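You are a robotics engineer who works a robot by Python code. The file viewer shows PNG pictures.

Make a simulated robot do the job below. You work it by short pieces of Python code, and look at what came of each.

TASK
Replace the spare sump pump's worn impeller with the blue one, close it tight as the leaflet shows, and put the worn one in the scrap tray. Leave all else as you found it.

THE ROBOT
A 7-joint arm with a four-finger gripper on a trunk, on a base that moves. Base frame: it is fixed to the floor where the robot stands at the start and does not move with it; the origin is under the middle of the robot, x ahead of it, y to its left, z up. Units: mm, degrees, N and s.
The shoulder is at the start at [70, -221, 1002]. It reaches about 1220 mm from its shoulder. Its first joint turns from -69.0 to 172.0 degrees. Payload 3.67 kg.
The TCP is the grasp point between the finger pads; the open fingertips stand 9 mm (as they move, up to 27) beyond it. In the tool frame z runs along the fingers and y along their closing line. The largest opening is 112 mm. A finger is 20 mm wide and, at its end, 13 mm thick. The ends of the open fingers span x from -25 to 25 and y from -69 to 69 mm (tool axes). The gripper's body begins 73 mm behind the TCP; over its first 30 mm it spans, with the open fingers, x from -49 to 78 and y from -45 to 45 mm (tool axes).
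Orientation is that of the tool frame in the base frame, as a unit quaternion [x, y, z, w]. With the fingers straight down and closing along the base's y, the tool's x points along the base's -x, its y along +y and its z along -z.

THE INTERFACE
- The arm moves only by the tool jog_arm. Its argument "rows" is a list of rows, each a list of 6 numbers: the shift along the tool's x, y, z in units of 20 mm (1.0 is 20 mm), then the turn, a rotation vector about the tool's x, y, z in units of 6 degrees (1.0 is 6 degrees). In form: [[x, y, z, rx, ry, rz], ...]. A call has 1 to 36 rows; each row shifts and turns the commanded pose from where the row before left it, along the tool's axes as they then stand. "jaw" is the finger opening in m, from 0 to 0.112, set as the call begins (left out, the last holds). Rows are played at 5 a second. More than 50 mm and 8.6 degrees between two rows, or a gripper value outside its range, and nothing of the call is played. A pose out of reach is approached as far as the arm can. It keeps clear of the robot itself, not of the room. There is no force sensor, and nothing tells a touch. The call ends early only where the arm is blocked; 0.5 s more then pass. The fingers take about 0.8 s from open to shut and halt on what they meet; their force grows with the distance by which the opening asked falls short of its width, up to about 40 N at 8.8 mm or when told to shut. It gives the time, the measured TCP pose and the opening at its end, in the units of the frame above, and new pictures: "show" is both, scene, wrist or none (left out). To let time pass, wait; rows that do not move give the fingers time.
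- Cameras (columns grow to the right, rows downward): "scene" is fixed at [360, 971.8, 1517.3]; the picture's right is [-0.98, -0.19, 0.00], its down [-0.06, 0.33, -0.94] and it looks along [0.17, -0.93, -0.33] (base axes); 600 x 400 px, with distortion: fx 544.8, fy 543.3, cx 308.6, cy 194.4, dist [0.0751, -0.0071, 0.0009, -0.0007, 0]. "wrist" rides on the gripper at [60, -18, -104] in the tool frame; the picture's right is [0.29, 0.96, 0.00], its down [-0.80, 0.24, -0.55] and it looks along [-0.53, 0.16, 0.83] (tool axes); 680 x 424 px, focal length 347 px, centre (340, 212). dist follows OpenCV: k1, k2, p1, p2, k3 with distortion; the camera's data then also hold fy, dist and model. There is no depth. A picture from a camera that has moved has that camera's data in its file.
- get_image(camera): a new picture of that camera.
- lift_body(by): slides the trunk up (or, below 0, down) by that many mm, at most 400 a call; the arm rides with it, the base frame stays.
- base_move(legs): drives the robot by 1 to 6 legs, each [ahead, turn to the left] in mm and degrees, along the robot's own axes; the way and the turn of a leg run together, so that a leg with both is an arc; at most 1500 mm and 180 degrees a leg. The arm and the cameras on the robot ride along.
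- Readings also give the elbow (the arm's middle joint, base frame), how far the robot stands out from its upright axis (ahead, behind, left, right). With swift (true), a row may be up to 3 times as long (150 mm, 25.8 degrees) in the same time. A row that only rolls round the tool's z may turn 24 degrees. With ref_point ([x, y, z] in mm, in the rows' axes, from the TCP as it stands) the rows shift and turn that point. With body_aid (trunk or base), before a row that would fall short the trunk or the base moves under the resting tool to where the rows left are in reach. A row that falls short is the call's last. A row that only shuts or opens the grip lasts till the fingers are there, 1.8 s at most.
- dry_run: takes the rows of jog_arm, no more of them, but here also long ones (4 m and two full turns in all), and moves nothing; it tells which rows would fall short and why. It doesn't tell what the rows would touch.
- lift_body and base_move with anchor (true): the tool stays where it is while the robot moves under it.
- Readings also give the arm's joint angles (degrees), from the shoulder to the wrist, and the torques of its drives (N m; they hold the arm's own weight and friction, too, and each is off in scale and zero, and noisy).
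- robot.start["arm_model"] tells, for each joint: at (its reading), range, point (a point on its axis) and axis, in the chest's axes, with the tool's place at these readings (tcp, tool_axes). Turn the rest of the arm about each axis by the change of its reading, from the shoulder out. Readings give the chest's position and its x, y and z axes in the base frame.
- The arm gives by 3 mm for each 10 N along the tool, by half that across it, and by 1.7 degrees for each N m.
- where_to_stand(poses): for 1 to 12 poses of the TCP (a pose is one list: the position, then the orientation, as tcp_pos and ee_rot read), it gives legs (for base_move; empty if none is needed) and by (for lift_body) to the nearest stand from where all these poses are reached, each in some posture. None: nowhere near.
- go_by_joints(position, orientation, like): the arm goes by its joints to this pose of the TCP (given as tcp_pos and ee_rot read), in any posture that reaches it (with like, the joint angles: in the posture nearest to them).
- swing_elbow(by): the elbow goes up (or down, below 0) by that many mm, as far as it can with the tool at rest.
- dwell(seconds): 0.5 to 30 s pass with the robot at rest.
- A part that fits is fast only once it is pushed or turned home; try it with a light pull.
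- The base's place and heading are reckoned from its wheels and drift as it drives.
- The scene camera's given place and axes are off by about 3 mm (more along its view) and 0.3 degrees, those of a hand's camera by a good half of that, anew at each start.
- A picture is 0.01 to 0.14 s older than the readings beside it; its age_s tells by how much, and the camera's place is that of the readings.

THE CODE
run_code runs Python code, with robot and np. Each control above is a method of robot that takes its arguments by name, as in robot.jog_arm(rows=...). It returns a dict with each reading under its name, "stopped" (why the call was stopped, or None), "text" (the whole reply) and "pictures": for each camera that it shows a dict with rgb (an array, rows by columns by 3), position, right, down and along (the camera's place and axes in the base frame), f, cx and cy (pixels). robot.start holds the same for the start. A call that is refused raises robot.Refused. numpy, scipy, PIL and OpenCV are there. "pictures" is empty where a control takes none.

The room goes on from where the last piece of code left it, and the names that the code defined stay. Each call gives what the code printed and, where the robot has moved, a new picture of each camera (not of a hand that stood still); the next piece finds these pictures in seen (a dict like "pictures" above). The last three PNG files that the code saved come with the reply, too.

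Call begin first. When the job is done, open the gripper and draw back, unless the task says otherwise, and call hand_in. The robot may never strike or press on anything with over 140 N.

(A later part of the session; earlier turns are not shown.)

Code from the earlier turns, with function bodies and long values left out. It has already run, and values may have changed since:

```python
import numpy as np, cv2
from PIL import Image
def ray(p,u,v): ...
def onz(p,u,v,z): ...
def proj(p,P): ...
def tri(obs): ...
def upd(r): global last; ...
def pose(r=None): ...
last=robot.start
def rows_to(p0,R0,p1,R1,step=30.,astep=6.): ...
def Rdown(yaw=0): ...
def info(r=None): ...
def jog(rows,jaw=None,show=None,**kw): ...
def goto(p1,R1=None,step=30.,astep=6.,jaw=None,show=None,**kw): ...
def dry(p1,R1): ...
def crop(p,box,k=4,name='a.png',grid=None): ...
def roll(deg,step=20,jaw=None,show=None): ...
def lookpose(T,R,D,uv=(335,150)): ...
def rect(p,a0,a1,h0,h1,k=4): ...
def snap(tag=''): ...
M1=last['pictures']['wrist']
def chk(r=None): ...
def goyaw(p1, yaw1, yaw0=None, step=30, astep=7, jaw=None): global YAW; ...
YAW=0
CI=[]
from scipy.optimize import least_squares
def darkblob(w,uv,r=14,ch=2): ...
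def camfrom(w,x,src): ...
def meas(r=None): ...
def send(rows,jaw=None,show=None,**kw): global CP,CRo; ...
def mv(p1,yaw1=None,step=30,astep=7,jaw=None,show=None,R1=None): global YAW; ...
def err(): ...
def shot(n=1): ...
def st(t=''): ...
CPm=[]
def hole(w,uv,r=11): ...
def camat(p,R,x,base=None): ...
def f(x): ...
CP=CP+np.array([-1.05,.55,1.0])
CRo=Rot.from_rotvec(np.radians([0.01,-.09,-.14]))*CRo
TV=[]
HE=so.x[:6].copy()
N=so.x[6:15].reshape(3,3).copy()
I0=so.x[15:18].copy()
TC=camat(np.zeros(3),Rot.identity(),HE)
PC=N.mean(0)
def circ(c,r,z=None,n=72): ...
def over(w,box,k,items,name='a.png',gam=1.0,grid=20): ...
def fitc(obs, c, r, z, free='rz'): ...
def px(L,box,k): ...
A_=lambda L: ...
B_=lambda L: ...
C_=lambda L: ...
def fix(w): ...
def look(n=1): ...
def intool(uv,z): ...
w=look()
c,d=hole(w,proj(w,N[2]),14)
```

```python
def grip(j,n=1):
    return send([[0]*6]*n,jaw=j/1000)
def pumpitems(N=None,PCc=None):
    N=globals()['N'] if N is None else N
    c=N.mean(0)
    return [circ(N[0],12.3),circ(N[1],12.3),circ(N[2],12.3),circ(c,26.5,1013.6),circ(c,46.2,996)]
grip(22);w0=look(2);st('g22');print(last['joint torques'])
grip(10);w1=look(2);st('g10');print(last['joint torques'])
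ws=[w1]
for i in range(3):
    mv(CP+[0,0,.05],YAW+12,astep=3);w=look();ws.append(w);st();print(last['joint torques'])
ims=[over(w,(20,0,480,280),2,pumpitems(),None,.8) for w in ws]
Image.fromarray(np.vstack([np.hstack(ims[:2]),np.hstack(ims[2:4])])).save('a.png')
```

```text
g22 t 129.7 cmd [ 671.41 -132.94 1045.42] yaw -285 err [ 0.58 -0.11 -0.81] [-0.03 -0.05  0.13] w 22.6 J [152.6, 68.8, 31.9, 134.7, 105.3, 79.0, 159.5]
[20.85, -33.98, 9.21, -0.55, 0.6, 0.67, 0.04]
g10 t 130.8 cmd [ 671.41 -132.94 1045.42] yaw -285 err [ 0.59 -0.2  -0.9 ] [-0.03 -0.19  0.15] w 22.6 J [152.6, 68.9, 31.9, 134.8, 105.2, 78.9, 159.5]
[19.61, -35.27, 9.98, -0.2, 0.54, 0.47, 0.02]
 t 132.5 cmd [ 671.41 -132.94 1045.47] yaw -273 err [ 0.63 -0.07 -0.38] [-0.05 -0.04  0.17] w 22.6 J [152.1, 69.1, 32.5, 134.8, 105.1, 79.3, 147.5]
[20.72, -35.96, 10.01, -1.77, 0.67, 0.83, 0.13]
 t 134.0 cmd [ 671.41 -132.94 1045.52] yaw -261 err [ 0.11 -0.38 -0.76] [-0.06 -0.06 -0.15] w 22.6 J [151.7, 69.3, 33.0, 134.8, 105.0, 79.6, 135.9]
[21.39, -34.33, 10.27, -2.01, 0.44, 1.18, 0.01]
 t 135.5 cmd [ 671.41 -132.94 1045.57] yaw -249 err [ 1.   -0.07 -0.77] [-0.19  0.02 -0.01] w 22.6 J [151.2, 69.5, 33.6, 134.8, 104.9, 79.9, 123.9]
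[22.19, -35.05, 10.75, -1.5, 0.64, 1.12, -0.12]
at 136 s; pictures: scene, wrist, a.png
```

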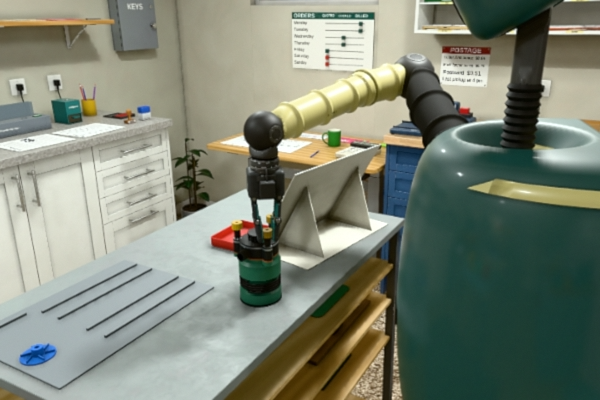

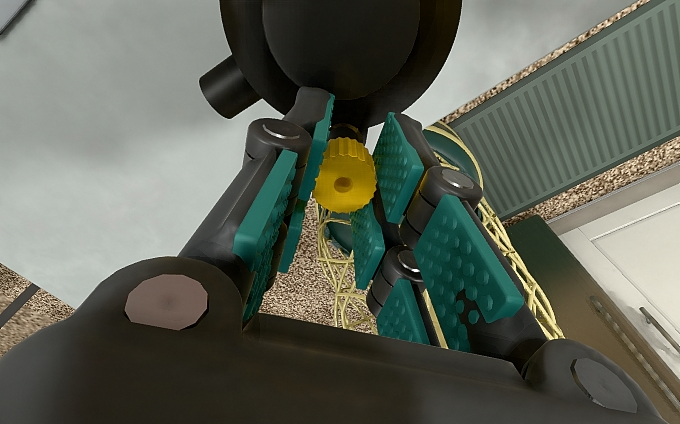

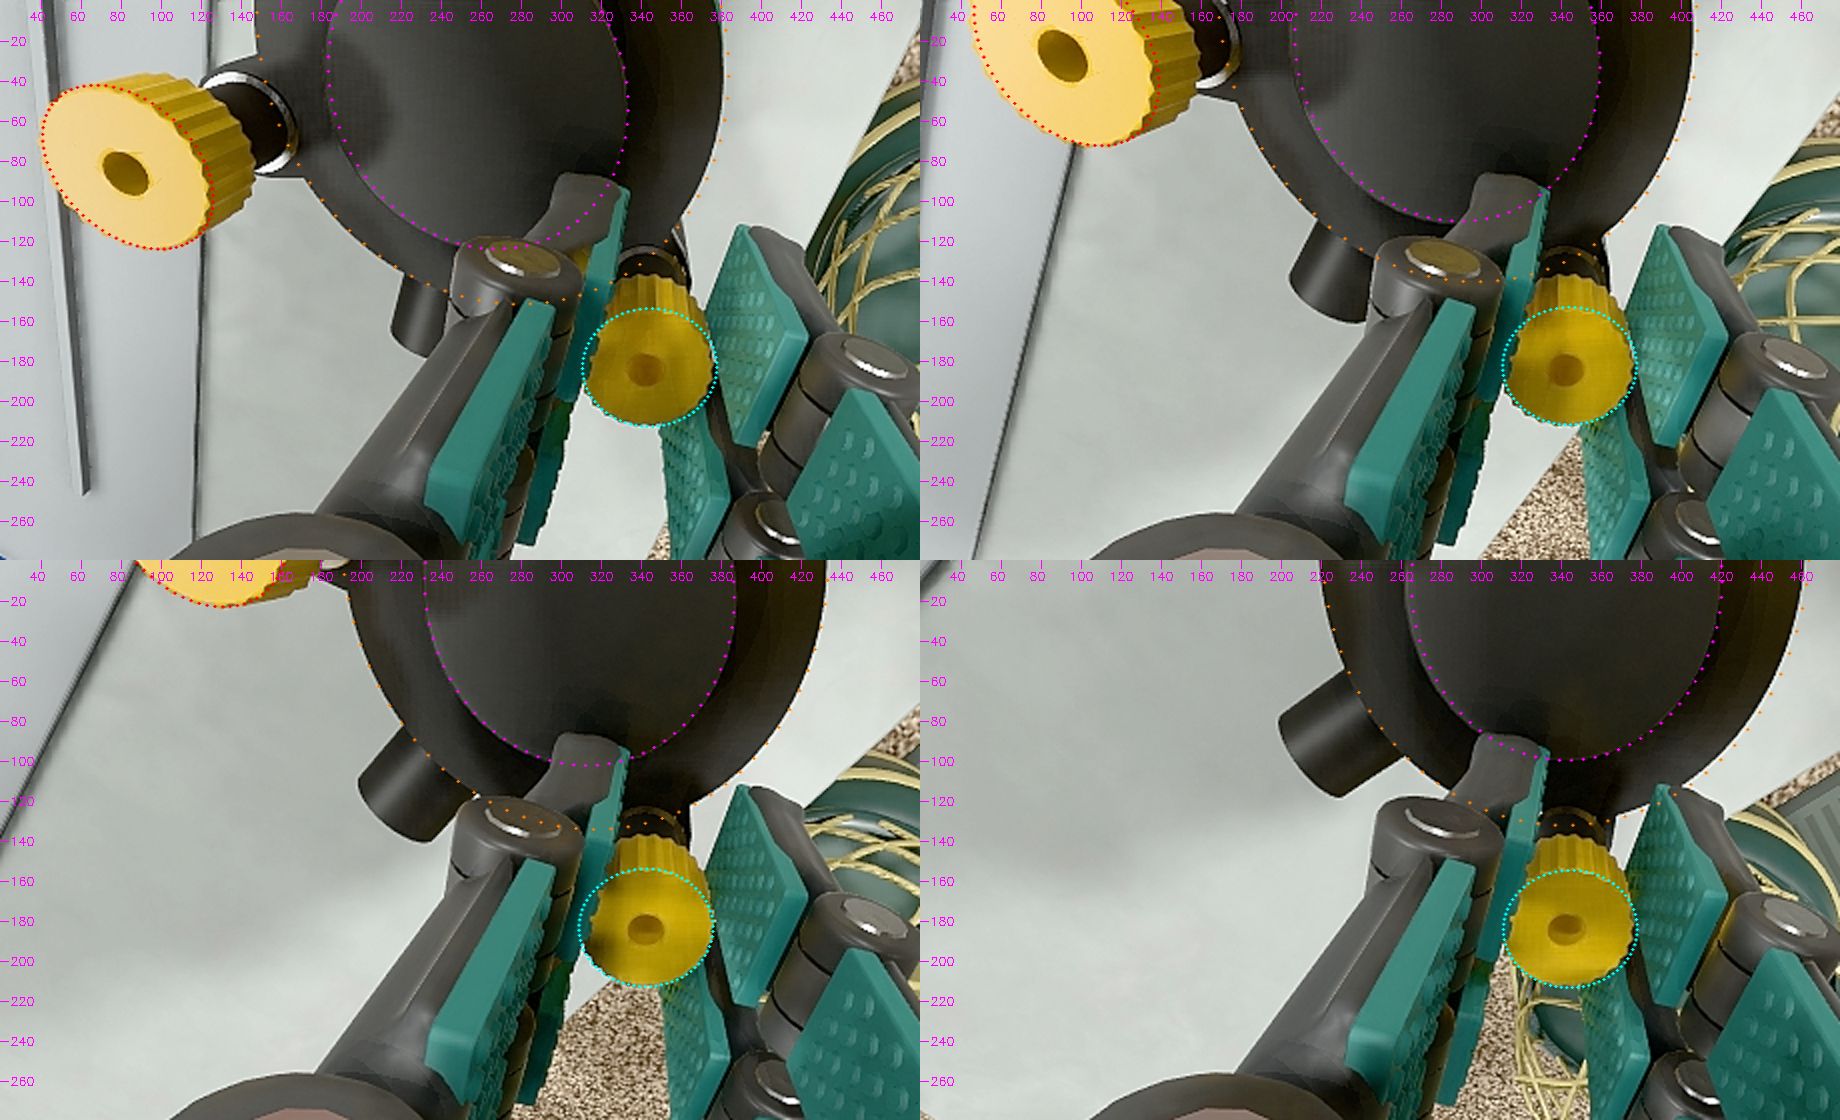

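```python
def edgepts(w,P,rad=2.5,mask=None):
    # P closed 3D curve; strongest colour edge along the image normal
    uv=proj(w,P);t=np.roll(uv,-1,0)-np.roll(uv,1,0);t/=np.linalg.norm(t,axis=1)[:,None];nn=np.stack([t[:,1],-t[:,0]],1)
    ss=np.arange(-rad-1,rad+1.01,.25)
    Q=uv[:,None]+ss[None,:,None]*nn[:,None]
    im=w.setdefault('fl',np.sqrt(w['rgb'].astype(np.float32)))
    I=cv2.remap(im,Q[...,0].astype(np.float32),Q[...,1].astype(np.float32),cv2.INTER_CUBIC)
    G=np.linalg.norm(I[:,8:]-I[:,:-8],axis=2);s2=ss[4:-4]
    k=G.argmax(1);ok=(k>0)&(k<len(s2)-1)&(uv[:,0]>4)&(uv[:,0]<675)&(uv[:,1]>4)&(uv[:,1]<419)&(G.max(1)>.5)
    if mask is not None: ok&=mask(uv)
    return (uv+s2[k][:,None]*nn),nn,ok,G.max(1)
def edgefit(ws,model,x0,rads=(4,2.5,1.5),prior=None,mask=None):
    x=np.array(x0,float);x0=x.copy()
    for rad in rads:
        D=[]
        for w in ws:
            for i,P in enumerate(model(x)):
                q,nn,ok,g=edgepts(w,P,rad,mask);D.append((w,i,q,nn,ok))
        def ff(x):
            M=model(x)
            r=[((proj(w,M[i])-q)*nn).sum(1)[ok] for w,i,q,nn,ok in D]
            if prior is not None:r.append((x-x0)/prior*.3)
            return np.concatenate(r)
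        so=least_squares(ff,x,loss='cauchy',f_scale=.4);x=so.x
    return x,round(float(np.median(abs(so.fun))),2),len(so.fun)
nutm=lambda x:[circ(x,12.15),circ(x,3.2,n=48)]
mv(CP+[0,0,.8],30,astep=8);w=look();st();print(last['joint torques'])
grip(42);wa=look();st()
mv(CP,-150,astep=8.4);wb=look();mv(CP,-285,astep=8.4);wc=look();st()
print(edgefit([wa,wb,wc],nutm,N[2]+[0,0,1]),N[2])
ims=[over(w,(240,80,440,260),4,pumpitems()+[circ(N[2],3.2)],None,.8) for w in (w0,wc)]
Image.fromarray(np.hstack(ims)).save('a.png')
```

```text
t 143.3 cmd [ 671.41 -132.94 1046.37] yaw 30 err [-0.21  0.79 -1.1 ] [0.05 0.25 0.02] w 22.6 J [139.1, 74.0, 48.0, 134.7, 103.0, 85.9, -153.8]
[21.67, -31.36, 10.52, -1.21, 0.34, -0.04, 0.22]
 t 144.2 cmd [ 671.41 -132.94 1046.37] yaw 30 err [0.47 0.46 0.54] [-0.48  0.13  0.08] w 41.5 J [139.1, 73.7, 48.0, 134.8, 102.8, 86.0, -153.5]
 t 153.5 cmd [ 671.41 -132.94 1046.37] yaw -285 err [-0.46 -0.12  0.38] [-0.09 -0.24  0.19] w 41.5 J [153.1, 68.6, 31.4, 134.9, 105.4, 78.7, 159.4]
(array([ 671.53, -132.86, 1038.31]), 0.57, 297) [ 671.41 -132.94 1037.42]
at 154 s; pictures: scene, wrist, a.png
```

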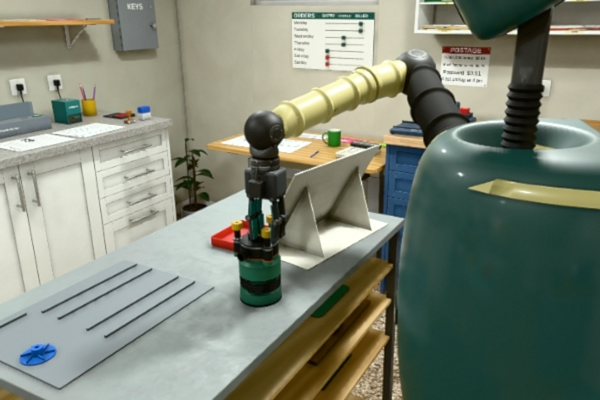

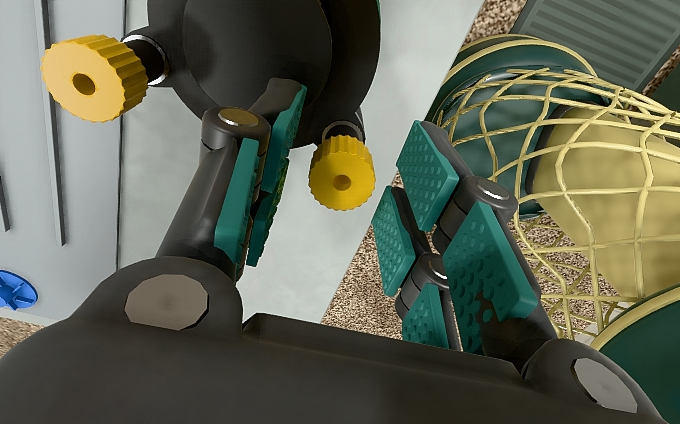

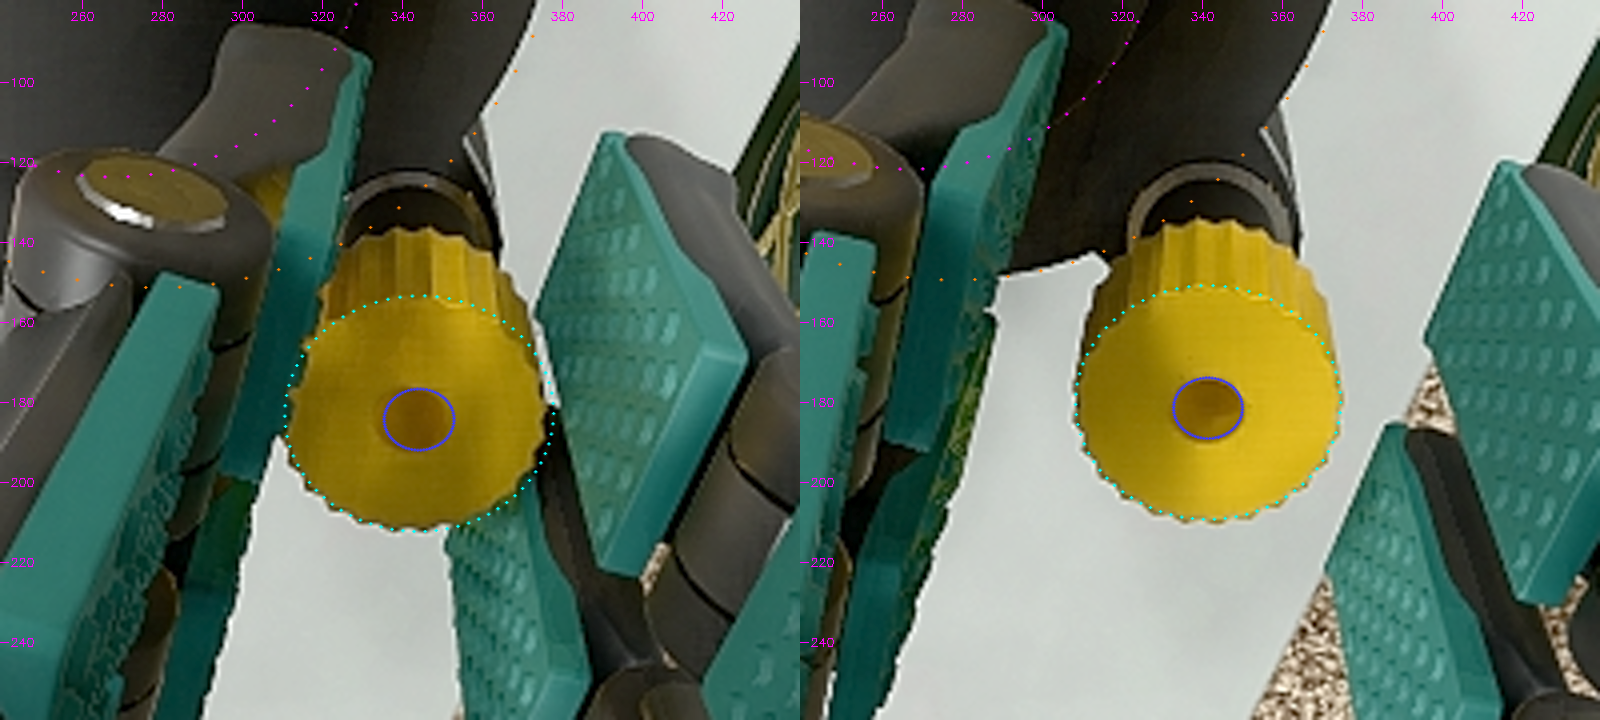

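```python
def shift(w1,w2,box):
    x0,y0,x1,y1=box
    a=cv2.cvtColor(w1['rgb'],cv2.COLOR_RGB2GRAY).astype(np.float32)**.5;b=cv2.cvtColor(w2['rgb'],cv2.COLOR_RGB2GRAY).astype(np.float32)**.5
    k=4;m=8
    A=cv2.resize(a[y0:y1,x0:x1],None,fx=k,fy=k,interpolation=cv2.INTER_CUBIC);B=cv2.resize(b[y0-m:y1+m,x0-m:x1+m],None,fx=k,fy=k,interpolation=cv2.INTER_CUBIC)
    C=cv2.matchTemplate(B,A,cv2.TM_CCOEFF_NORMED);_,mx,_,loc=cv2.minMaxLoc(C)
    return np.array(loc)/k-m,round(mx,2)
def rollto(y):
    global YAW
    d=y-YAW;n=int(np.ceil(abs(d)/20))
    if n: send([[0,0,0,0,0,-d/n/6]]*n)
    YAW=y
def stroke_out(pull=2.5,rise=.875):
    rollto(-285);grip(12);wdt=last['gripper_width']
    mv(CP+[0,0,rise],30,astep=8.4);a=look()
    mv(CP+[0,0,pull]);b=look()
    sh=shift(a,b,(334,108,372,130));sn=shift(a,b,(325,165,362,200))
    print('w',wdt,'z',round(CP[2]-pull,2),'washer shift',sh,'nut shift',sn,'dz meas',round(b['mp'][2]-a['mp'][2],2),'T',last['joint torques'])
    mv(CP-[0,0,pull])
    return a,b
for i in range(2):
    a,b=stroke_out()
    if i<1: grip(42)
Image.fromarray(np.hstack([crop(w,(260,60,430,230),5,None,20) for w in(a,b)])).save('a.png')
```

```text
w 22.4 z 1047.25 washer shift (array([0., 0.]), 1.0) nut shift (array([0., 0.]), 1.0) dz meas 0.01 T [20.13, -29.93, 10.27, -1.24, 0.36, 1.66, 0.04]
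w 22.8 z 1048.12 washer shift (array([0., 0.]), 0.99) nut shift (array([0., 0.]), 1.0) dz meas 0.04 T [23.7, -32.85, 11.83, -1.62, 0.32, 0.44, 0.04]
at 178 s; pictures: scene, wrist, a.png
```

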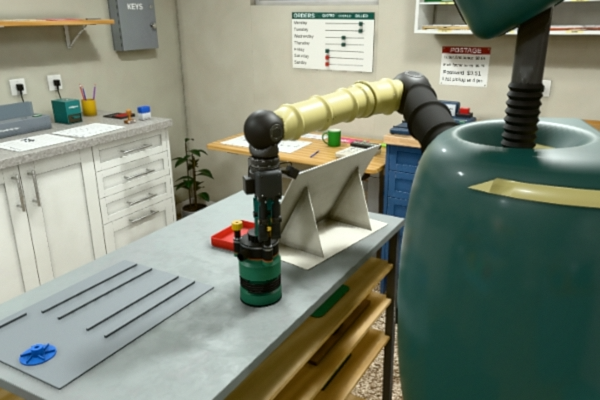

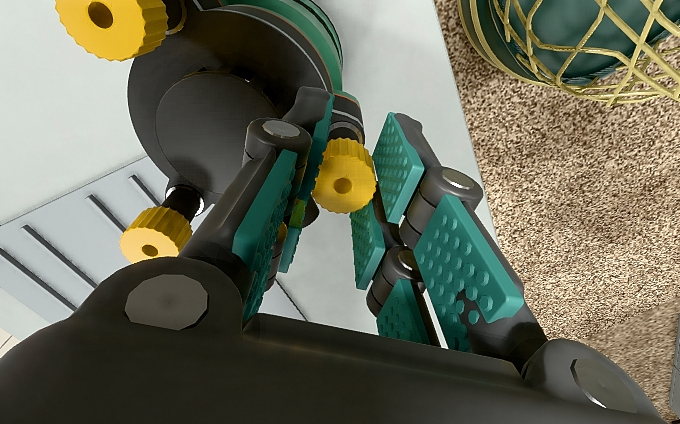

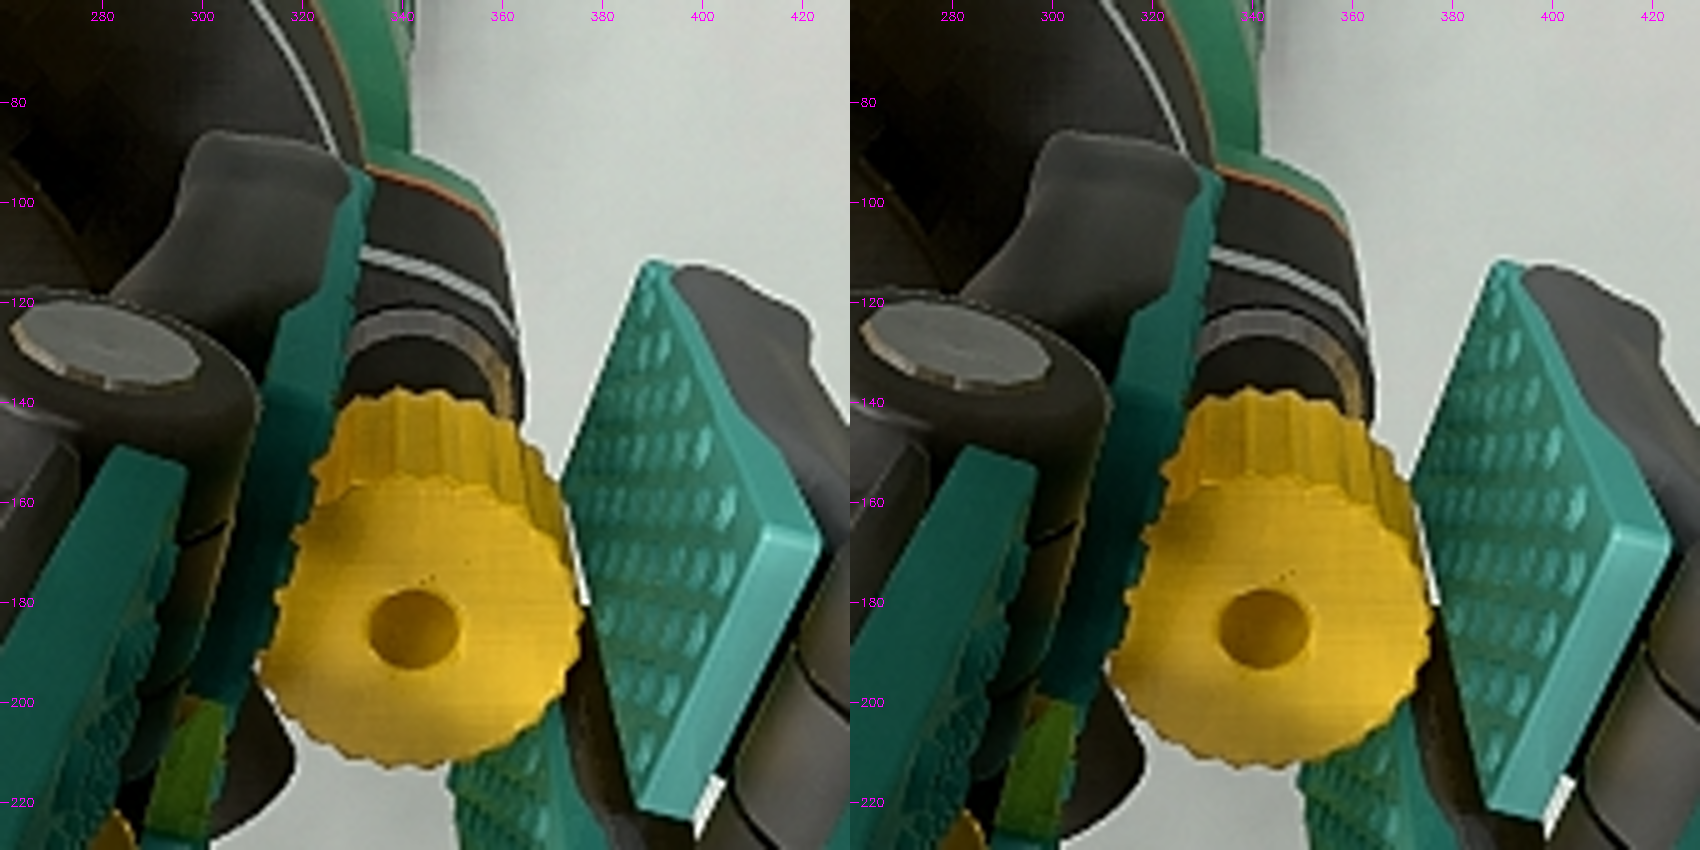

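```python
def isfree(a,b):
    return b['mp'][2]-a['mp'][2]>1.0 or shift(a,b,(334,108,372,130))[0][1]<-.7
for i in range(4):
    grip(42);w=look();print(edgefit([w],lambda x:nutm([N[2][0],N[2][1],x[0]]),[CP[2]-8])[0],CP[2]-8)
    a,b=stroke_out();print(4+i)
    if isfree(a,b):print('free');break
Image.fromarray(np.hstack([crop(w,(260,60,430,230),5,None,20) for w in(a,b)])).save('a.png')
```

```text
[1041.03] 1040.1245440193275
w 22.6 z 1049.0 washer shift (array([0., 0.]), 1.0) nut shift (array([0., 0.]), 1.0) dz meas 0.01 T [22.54, -32.42, 11.49, -1.6, 0.09, 0.16, 0.02]
4
[1042.01] 1040.9995440193275
w 21.7 z 1049.87 washer shift (array([-0.25, -0.75]), 0.97) nut shift (array([0., 0.]), 1.0) dz meas 1.81 T [21.41, -29.88, 9.57, -1.64, 0.28, 1.44, 0.09]
5
free
at 208 s; pictures: scene, wrist, a.png
```

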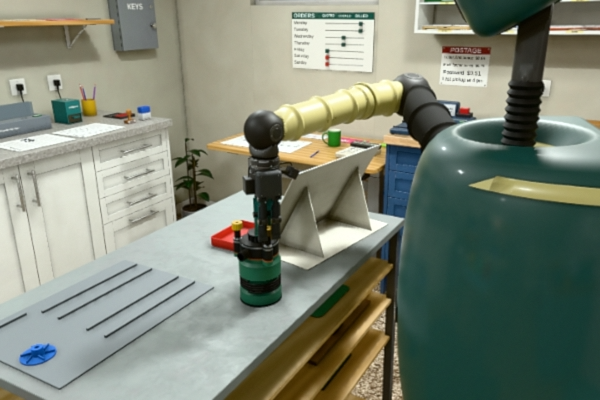

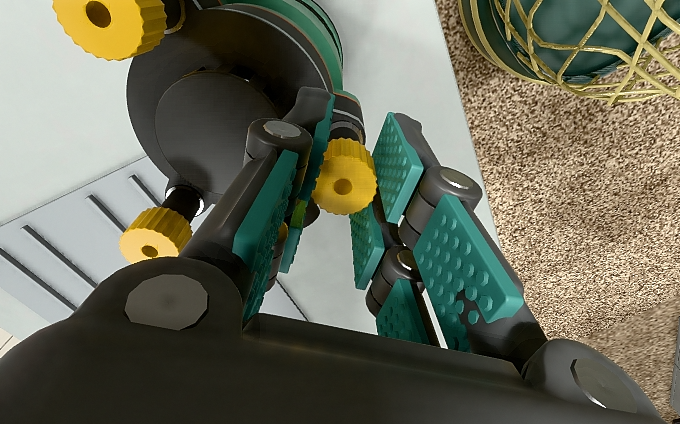

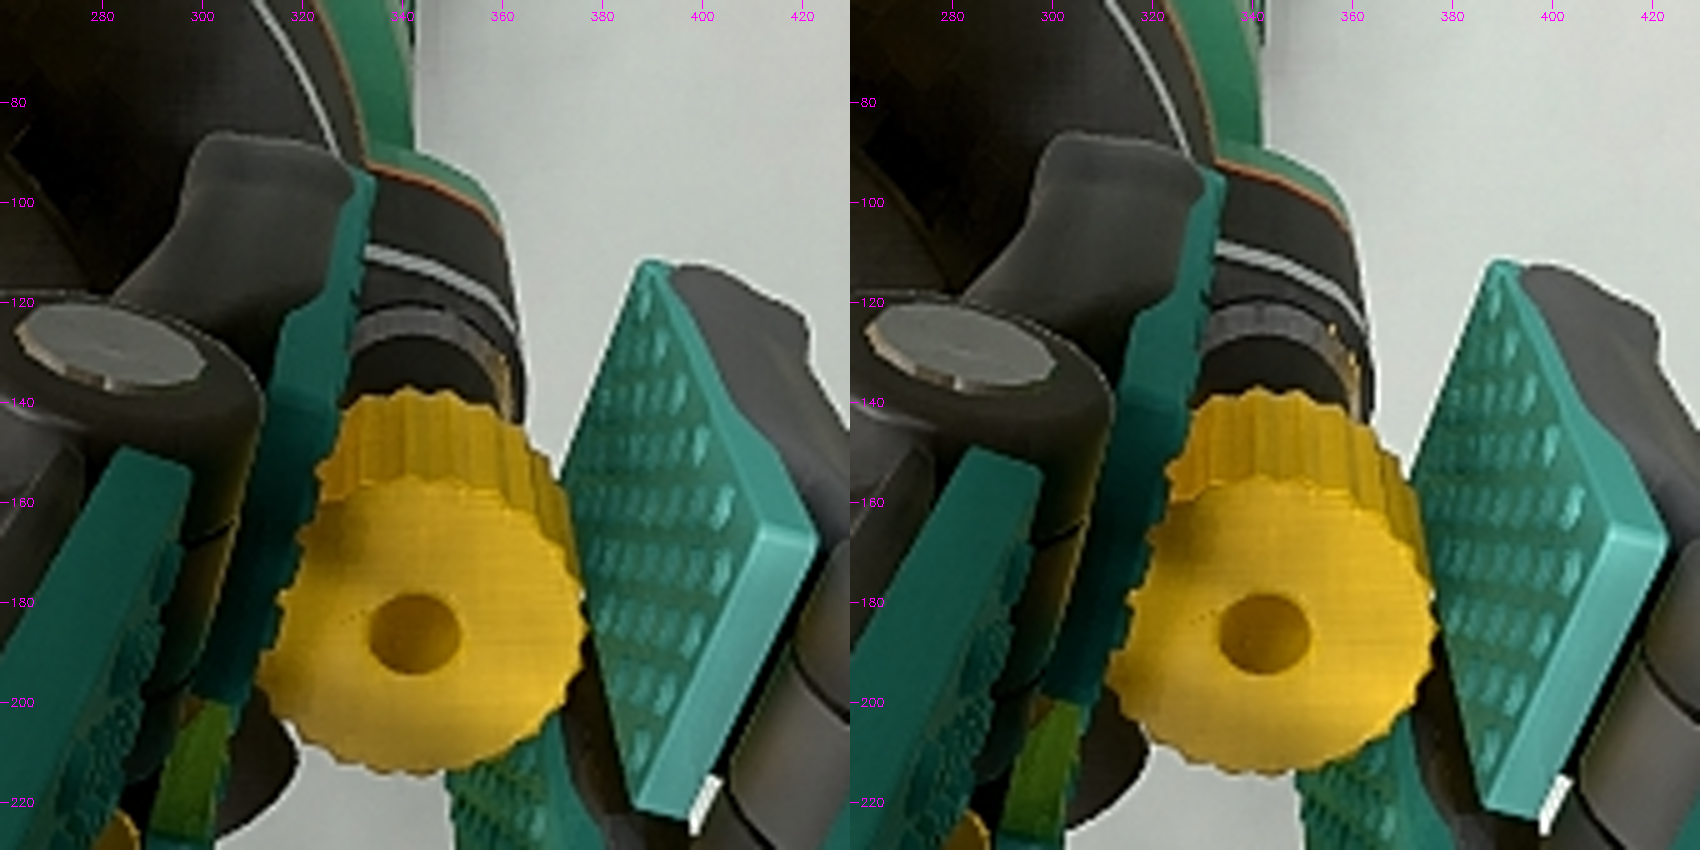

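```python
z0=CP[2];ws=[look()]
for dz in (2.5,4.5):
    mv([CP[0],CP[1],z0+dz]);w=look();ws.append(w);print(shift(ws[0],w,(334,108,372,130)),w['mp'][2]-ws[0]['mp'][2],shift(ws[0],w,(100,200,175,250)))
Image.fromarray(np.hstack([crop(w,(280,70,410,230),4,None,20) for w in ws])).save('a.png')
```

```text
(array([ 0.25, -1.  ]), 0.95) 0.8468882958011363 (array([ 1.  , -1.25]), 0.94)
(array([-0.25, -3.  ]), 0.93) 4.520611686362599 (array([ 1.75, -3.  ]), 0.85)
at 210 s; pictures: scene, wrist, a.png
```

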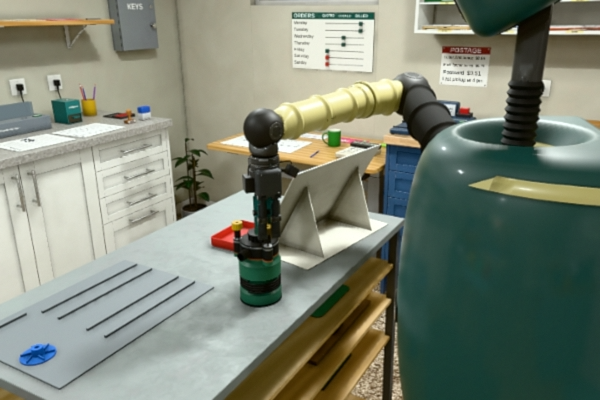

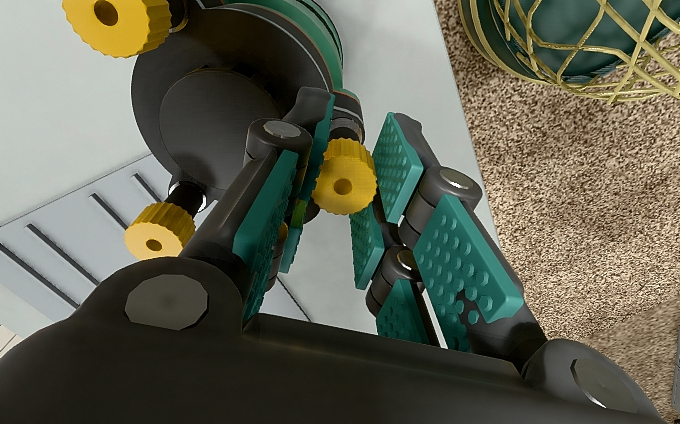

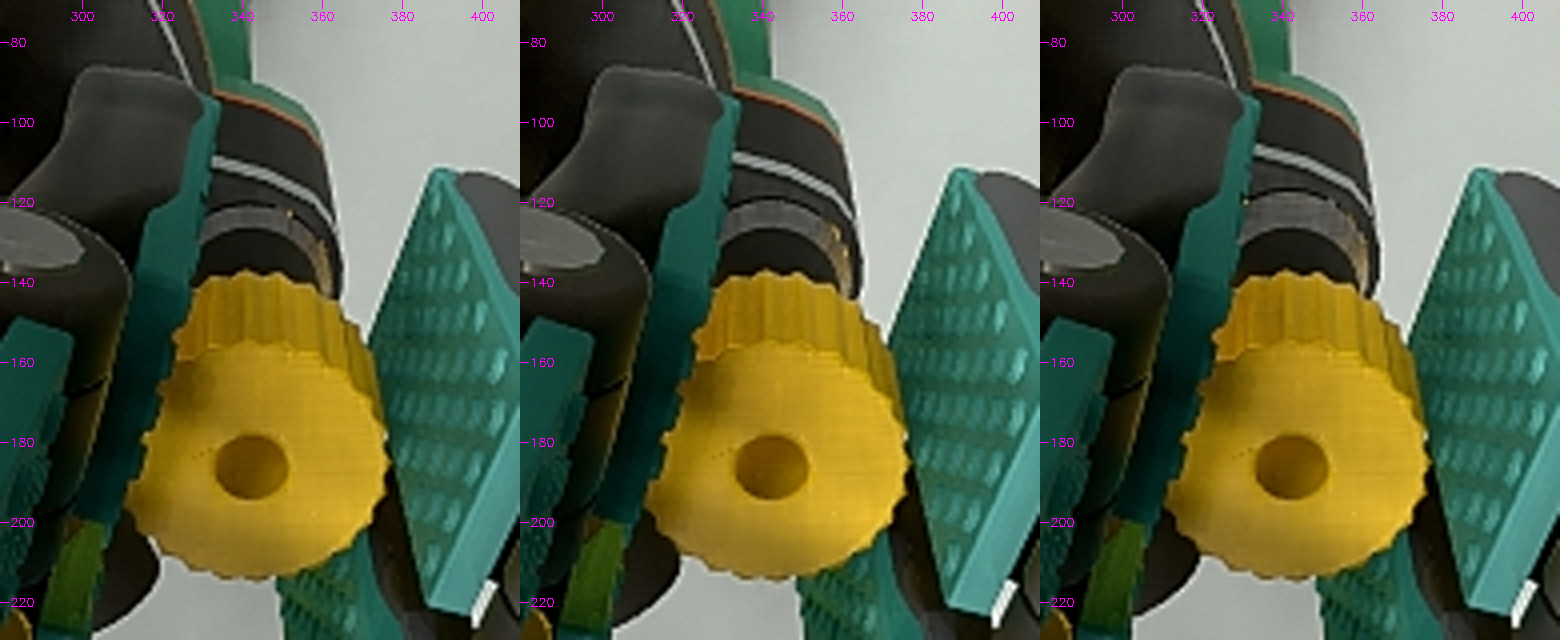

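```python
mv(CP+[0,0,15],step=3);w=look();wS=w
mv(CP+[0,0,50],step=10)
def ortho(w,x0,x1,y0,y1,z,k=2,grid=50):
    # image: x to the right, y up
    xx,yy=np.meshgrid(np.arange(x0,x1,1/k),np.arange(y1,y0,-1/k))
    P=np.stack([xx.ravel(),yy.ravel(),np.full(xx.size,z)],1)
    uv=proj(w,P).reshape(xx.shape+(2,)).astype(np.float32)
    im=cv2.remap(w['rgb'],uv[...,0],uv[...,1],cv2.INTER_CUBIC)
    if grid:
        for x in range(int(x0//grid+1)*grid,int(x1),grid):
            X=int((x-x0)*k);cv2.line(im,(X,0),(X,8),(255,0,255),1);cv2.putText(im,str(x),(X-12,20),0,.4,(255,0,255),1)
            for y in range(int(y0//grid+1)*grid,int(y1),grid): cv2.circle(im,(X,int((y1-y)*k)),1,(255,0,255),-1)
        for y in range(int(y0//grid+1)*grid,int(y1),grid):
            Y=int((y1-y)*k);cv2.line(im,(0,Y),(8,Y),(255,0,255),1);cv2.putText(im,str(y),(10,Y+4),0,.4,(255,0,255),1)
    return im
Image.fromarray(ortho(M1,780,1280,-330,260,846)).save('a.png')
crop(wS,(280,70,410,230),6,'b.png',20);
```

```text
at 213 s; pictures: scene, wrist, a.png, b.png
```

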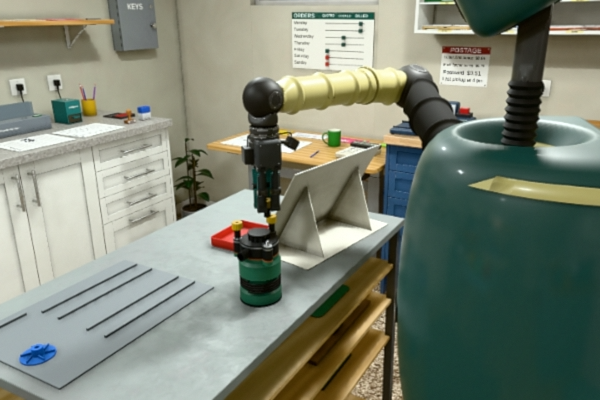

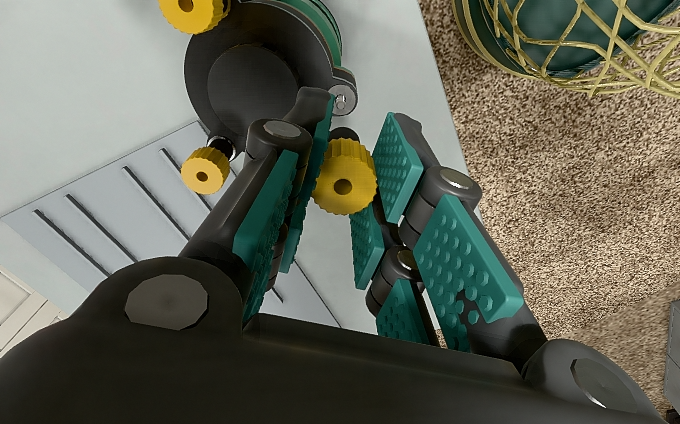

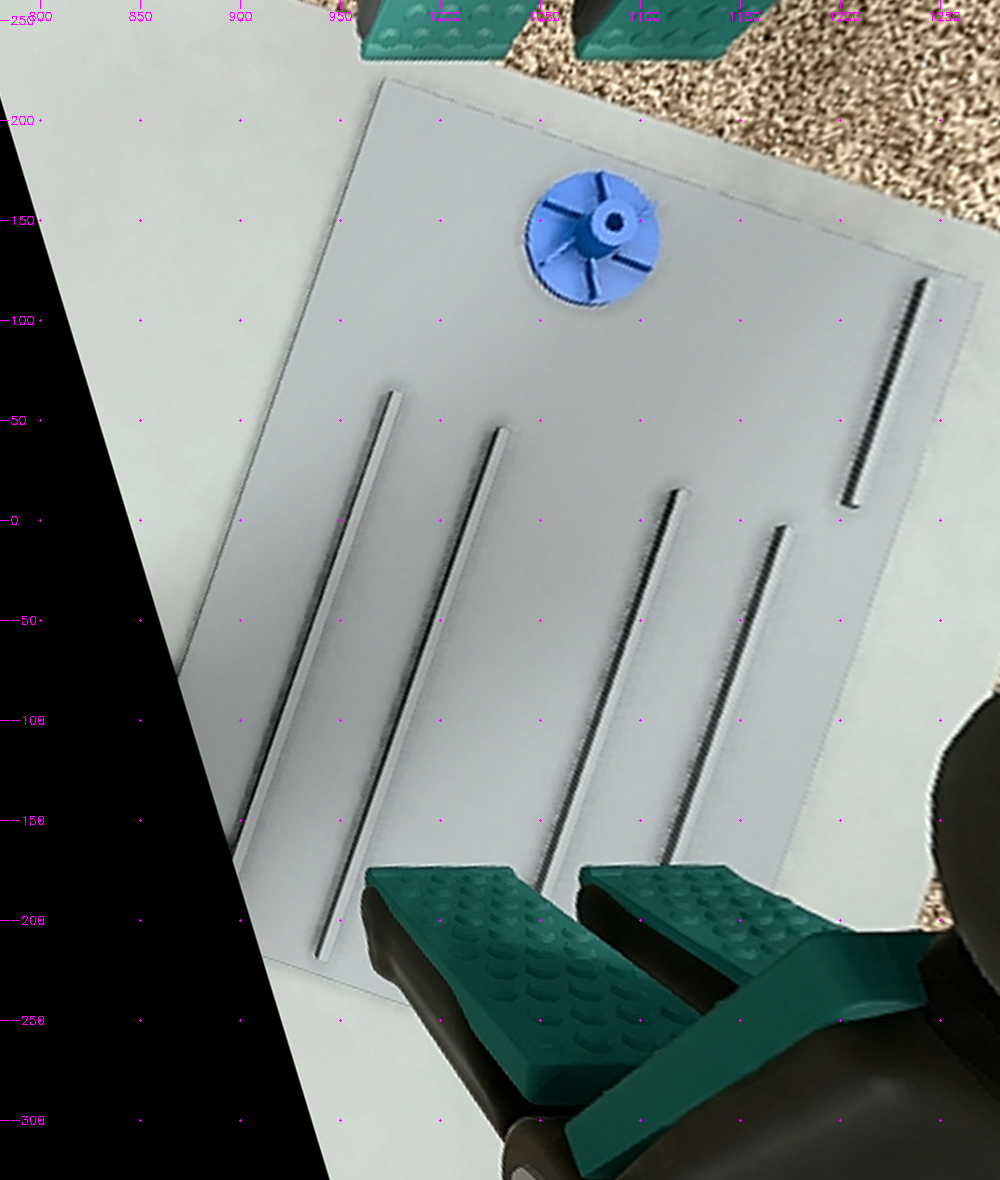

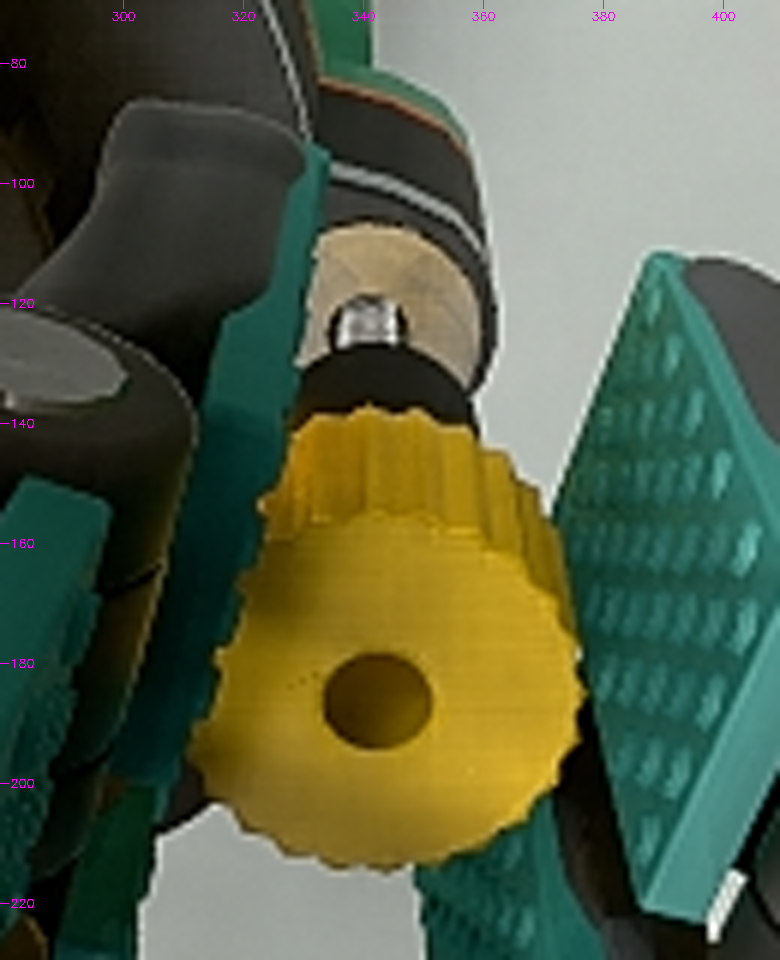

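```python
def down(z1,step=.8,stop=2,verbose=True):
    ws=[look()];cnt=0
    while CP[2]>z1+1e-6:
        mv([CP[0],CP[1],max(z1,CP[2]-step)],R1=CRo if KEEP else None,show='wrist');w=aslook();d=w['mp'][2]-ws[-1]['mp'][2]
        if verbose:print(round(CP[2],1),(w['mp']-CP).round(2),round(d,2),end=' | ')
        cnt=cnt+1 if np.linalg.norm(w['mp']-ws[-1]['mp'])<.3*step else 0
        ws.append(w)
        if cnt>=stop: print('\ncontact near',CP[2]+stop*step);break
    return ws
KEEP=False
def aslook():
    r=last
    w=dict(r['pictures']['wrist']);w['mp'],w['mR']=meas();w['cp'],w['cR']=CP.copy(),CRo;w['w']=r['gripper_width'];w['T']=r['joint torques']
    return fix(w)
SP={'C':[993,185],'B':[972,120],'A':[1075,25]}
mv([850,60,1110],-20);mv([*SP['C'],960],-40);mv([*SP['C'],903],step=10);st()
ws=down(886)
```

```text
t 220.0 cmd [993. 185. 903.] yaw -40 err [-0.2 -1.6 -4.1] [-0.36  0.01  0.38] w 21.6 J [110.8, 17.6, 50.3, 85.9, 115.1, 61.0, -84.9]
902.2 [-0.38 -0.62 -4.38] 0.0 | 901.4 [-0.7  -0.7  -5.08] -1.49 | 900.6 [-0.39 -0.88 -4.52] -0.25 | 899.8 [-0.43 -0.94 -3.67] 0.05 | 899.0 [-1.4   0.92 -4.74] -1.87 | 898.2 [-0.26 -0.29 -4.3 ] -0.36 | 897.4 [ 0.4   0.35 -4.58] -1.08 | 896.6 [-0.44  0.53 -5.3 ] -1.53 | 895.8 [-0.61  0.28 -4.79] -0.28 | 895.0 [-0.56  0.28 -3.89] 0.1 | 894.2 [-0.72 -0.83 -3.87] -0.79 | 893.4 [-0.38  0.51 -3.44] -0.37 | 892.6 [-0.35  0.34 -2.67] -0.03 | 891.8 [-0.02  0.63 -1.95] -0.08 | 891.0 [-0.01  0.68 -1.13] 0.01 | 890.2 [ 0.03  0.71 -0.43] -0.1 | 
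contact near 891.8000000000008
at 227 s; pictures: scene, wrist
```

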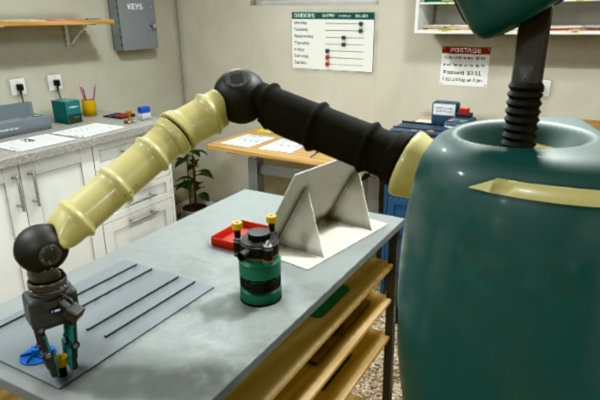

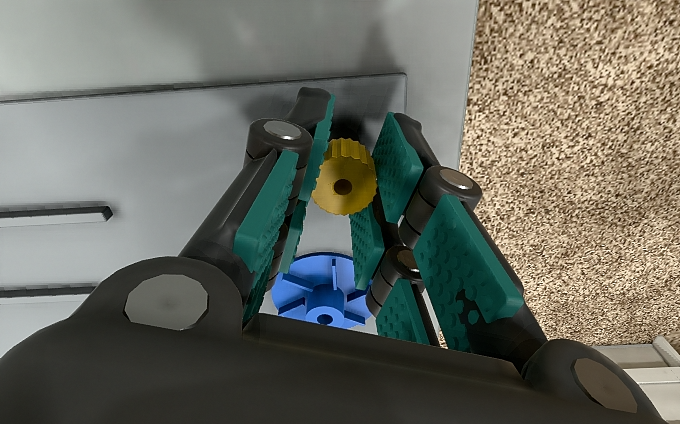

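```python
mv([*SP['C'],892.8]);grip(22);grip(42);w=look();st()
NP={}
mv(CP+[0,0,40],step=10);w2=look()
x=edgefit([w,w2],nutm,[*SP['C'],883.]);print(x);NP['C']=x[0]
over(w,(260,60,430,230),5,nutm(x[0]),'a.png')
mv([900,100,1100],-100);mv(N[0]+[0,0,70],-100);wa=look();mv(N[0]+[0,0,40],-200);wb=look();mv(N[0]+[0,0,40],-285);wc=look();st()
print(edgefit([wa,wb,wc],nutm,N[0]),N[0])
over(wc,(220,20,470,230),5,nutm(N[0]),'b.png');
```

```text
t 229.3 cmd [993.  185.  892.8] yaw -40 err [-0.51 -0.3  -4.64] [-0.26  0.04  0.42] w 42.0 J [110.4, 17.3, 49.7, 85.5, 115.3, 60.2, -85.3]
(array([993.34, 184.25, 881.47]), 0.49, 210)
 t 244.2 cmd [ 753.7  -165.36 1077.36] yaw -285 err [-0.4   0.53 -2.38] [-0.1  -0.07 -0.09] w 42.0 J [163.8, 25.1, -3.7, 122.6, 145.4, 43.5, 121.3]
(array([ 753.3 , -164.96, 1035.63]), 0.51, 263) [ 753.7  -165.36 1037.36]
at 244 s; pictures: scene, wrist, a.png, b.png
```

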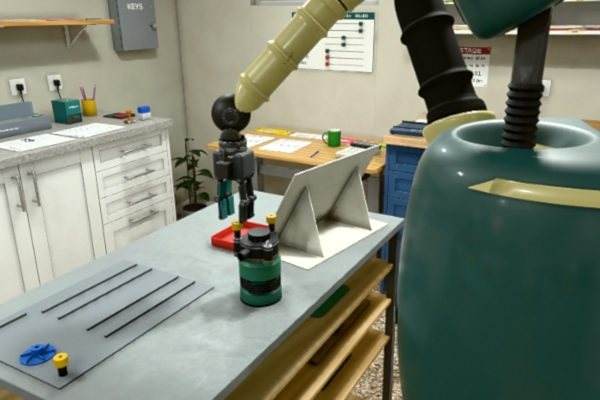

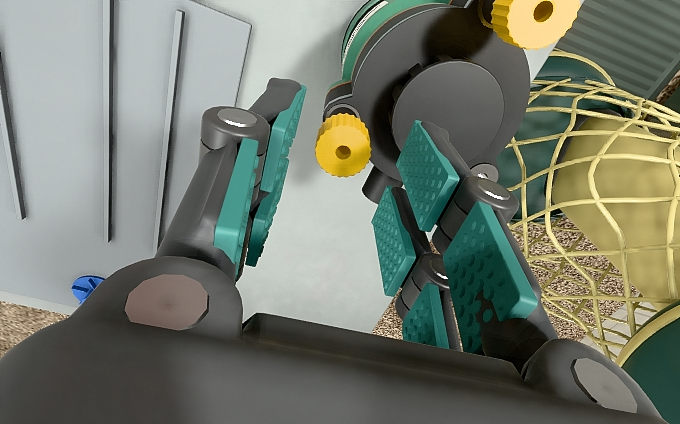

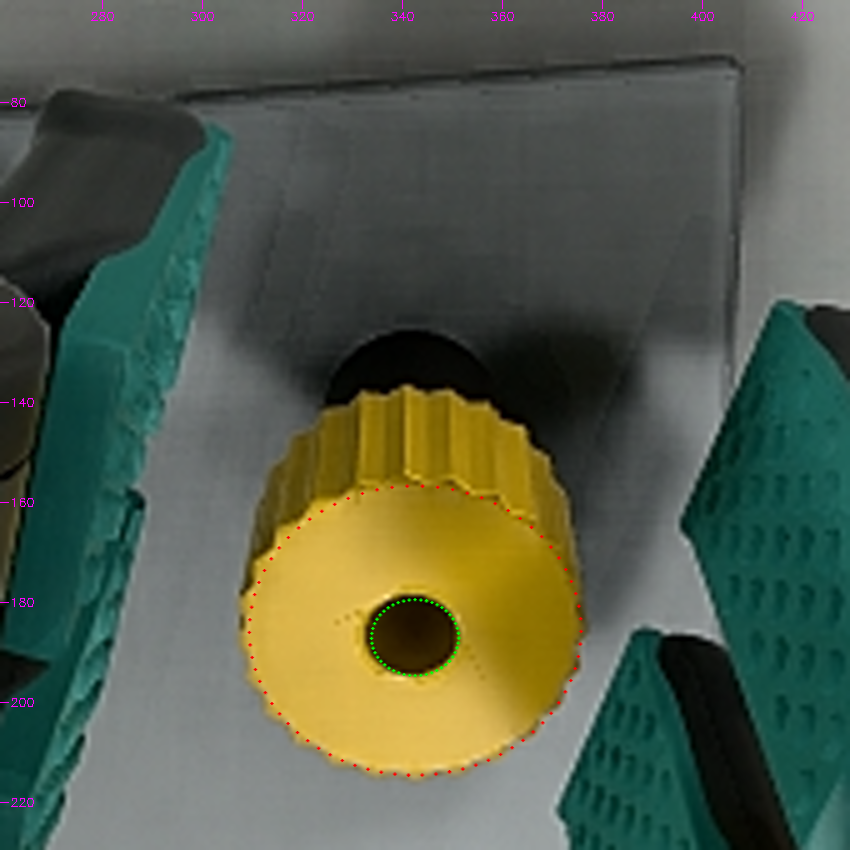

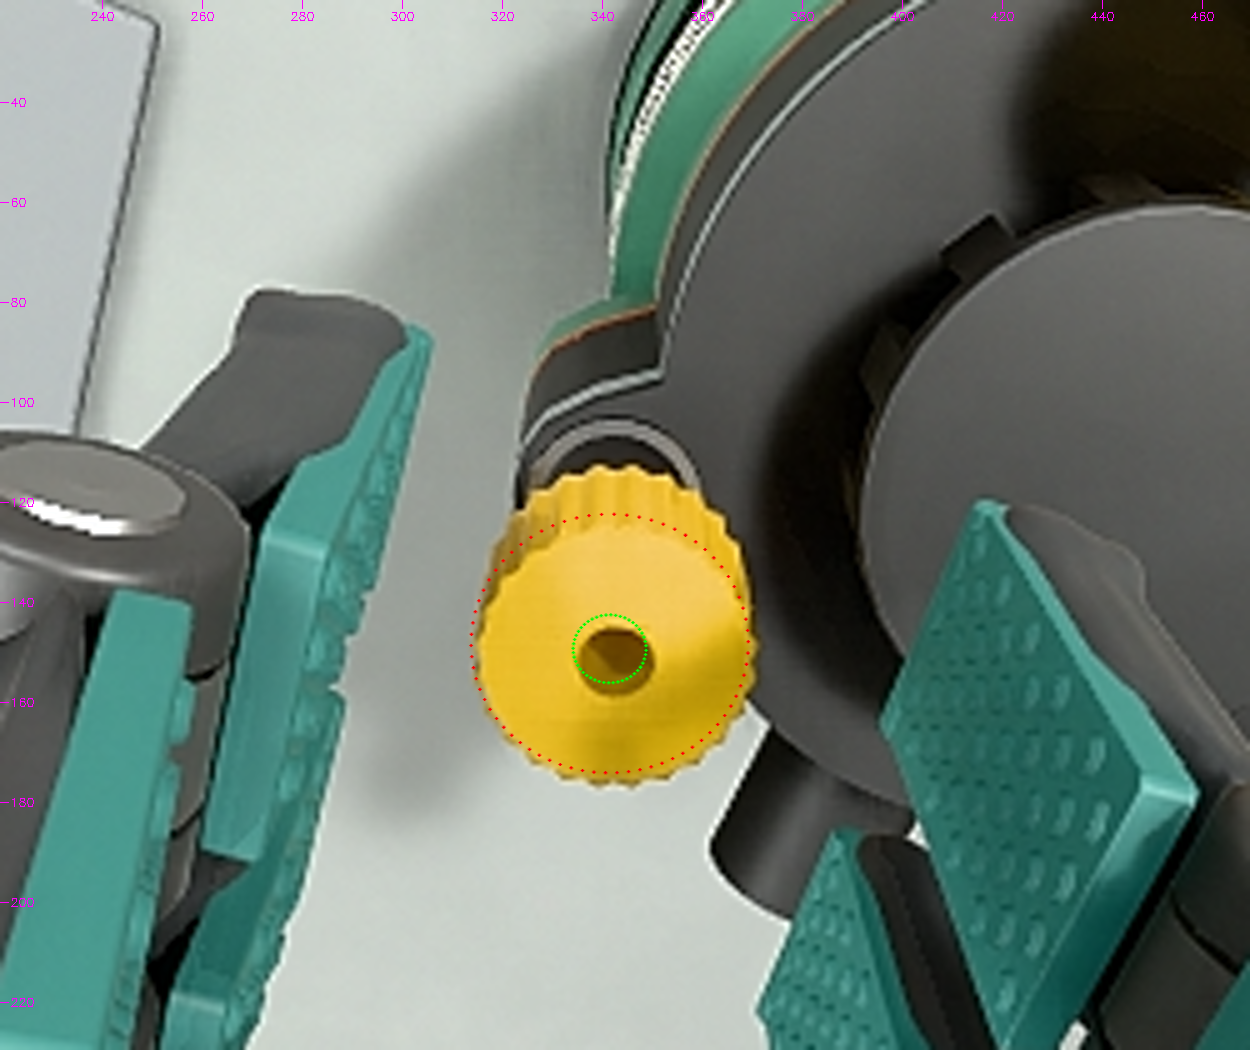

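```python
print(last['elbow'],last['chest position'])
r=upd(robot.swing_elbow(by=1350-last['elbow'][2]));print(r['text']);w=look();st()
def views(c,dz,yaws,off=0):
    ws=[]
    for y in yaws:
        t=np.array(c)+[0,0,dz]+Rdown(y).apply([off,0,0])
        if np.linalg.norm(t-CP)<1e-3: rollto(y)
        else: mv(t,y)
        ws.append(look())
    return ws
def merr(ws):
    return np.mean([w['mp']-w['cp'] for w in ws],0),np.mean([np.degrees((w['mR']*w['cR'].inv()).as_rotvec()) for w in ws],0)
ws=views(N[0],35,(-285,-180,-75,30));print(merr(ws));st()
print(edgefit(ws,nutm,N[0]),N[0])
for w in ws:print(w['mp']-w['cp'],w['J'],edgefit([w],lambda x:nutm([x[0],x[1],N[0][2]]),N[0][:2])[0])
```

```text
[410.0, -239.7, 1626.7] [167.9, 200.1, 1181.6]
clock: 247.1
tcp_pos: [753.7, -165.3, 1074.8]
ee_rot: [-0.608, 0.794, -0.002, -0.001]
gripper_width: 42.0
joint angles: [145.5, 66.3, 39.1, 122.7, 107.4, 81.6, 151.6]
joint torques: [26.68, -33.93, 11.49, -2.79, 0.27, 0.08, -0.05]
elbow: [401.6, -488.0, 1356.1]
trunk travel left (down, up): [-631.0, 209.0]
robot x, y, heading: [164.9, 206.5, 0.7]
stands out: [641.0, 280.0, 300.0, 784.0]
chest position: [167.8, 200.0, 1181.2]
chest axes: [[0.9999, 0.0129, 0.0], [-0.0129, 0.9999, 0.0002], [0.0, -0.0002, 1.0]]
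 t 247.3 cmd [ 753.7  -165.36 1077.36] yaw -285 err [-0.24 -0.41 -3.73] [-0.1   0.   -0.12] w 42.0 J [145.6, 66.3, 39.1, 122.7, 107.4, 81.6, 151.6]
(array([ 0.2 ,  0.14, -2.95]), array([-0.01, -0.11,  0.02]))
 t 254.1 cmd [ 753.7  -165.36 1072.36] yaw 30 err [ 0.97 -0.4  -3.01] [ 0.01 -0.26 -0.12] w 42.0 J [131.2, 71.1, 56.0, 122.9, 103.2, 88.0, -161.5]
(array([ 753.44, -164.04, 1037.8 ]), 0.54, 410) [ 753.7  -165.36 1037.36]
[-0.01  0.2  -2.71] [145.3, 66.4, 38.9, 122.8, 107.1, 81.2, 151.6] [ 753.64 -163.91]
[-0.16  0.1  -2.32] [139.6, 68.7, 46.1, 122.7, 105.6, 84.4, 47.3] [ 752.82 -164.33]
[-0.    0.64 -3.75] [134.9, 70.1, 51.7, 122.9, 104.2, 86.5, -57.1] [ 753.57 -163.85]
[ 0.97 -0.4  -3.01] [131.2, 71.1, 56.0, 122.9, 103.2, 88.0, -161.5] [ 754.18 -164.27]
at 254 s; pictures: scene, wrist
```

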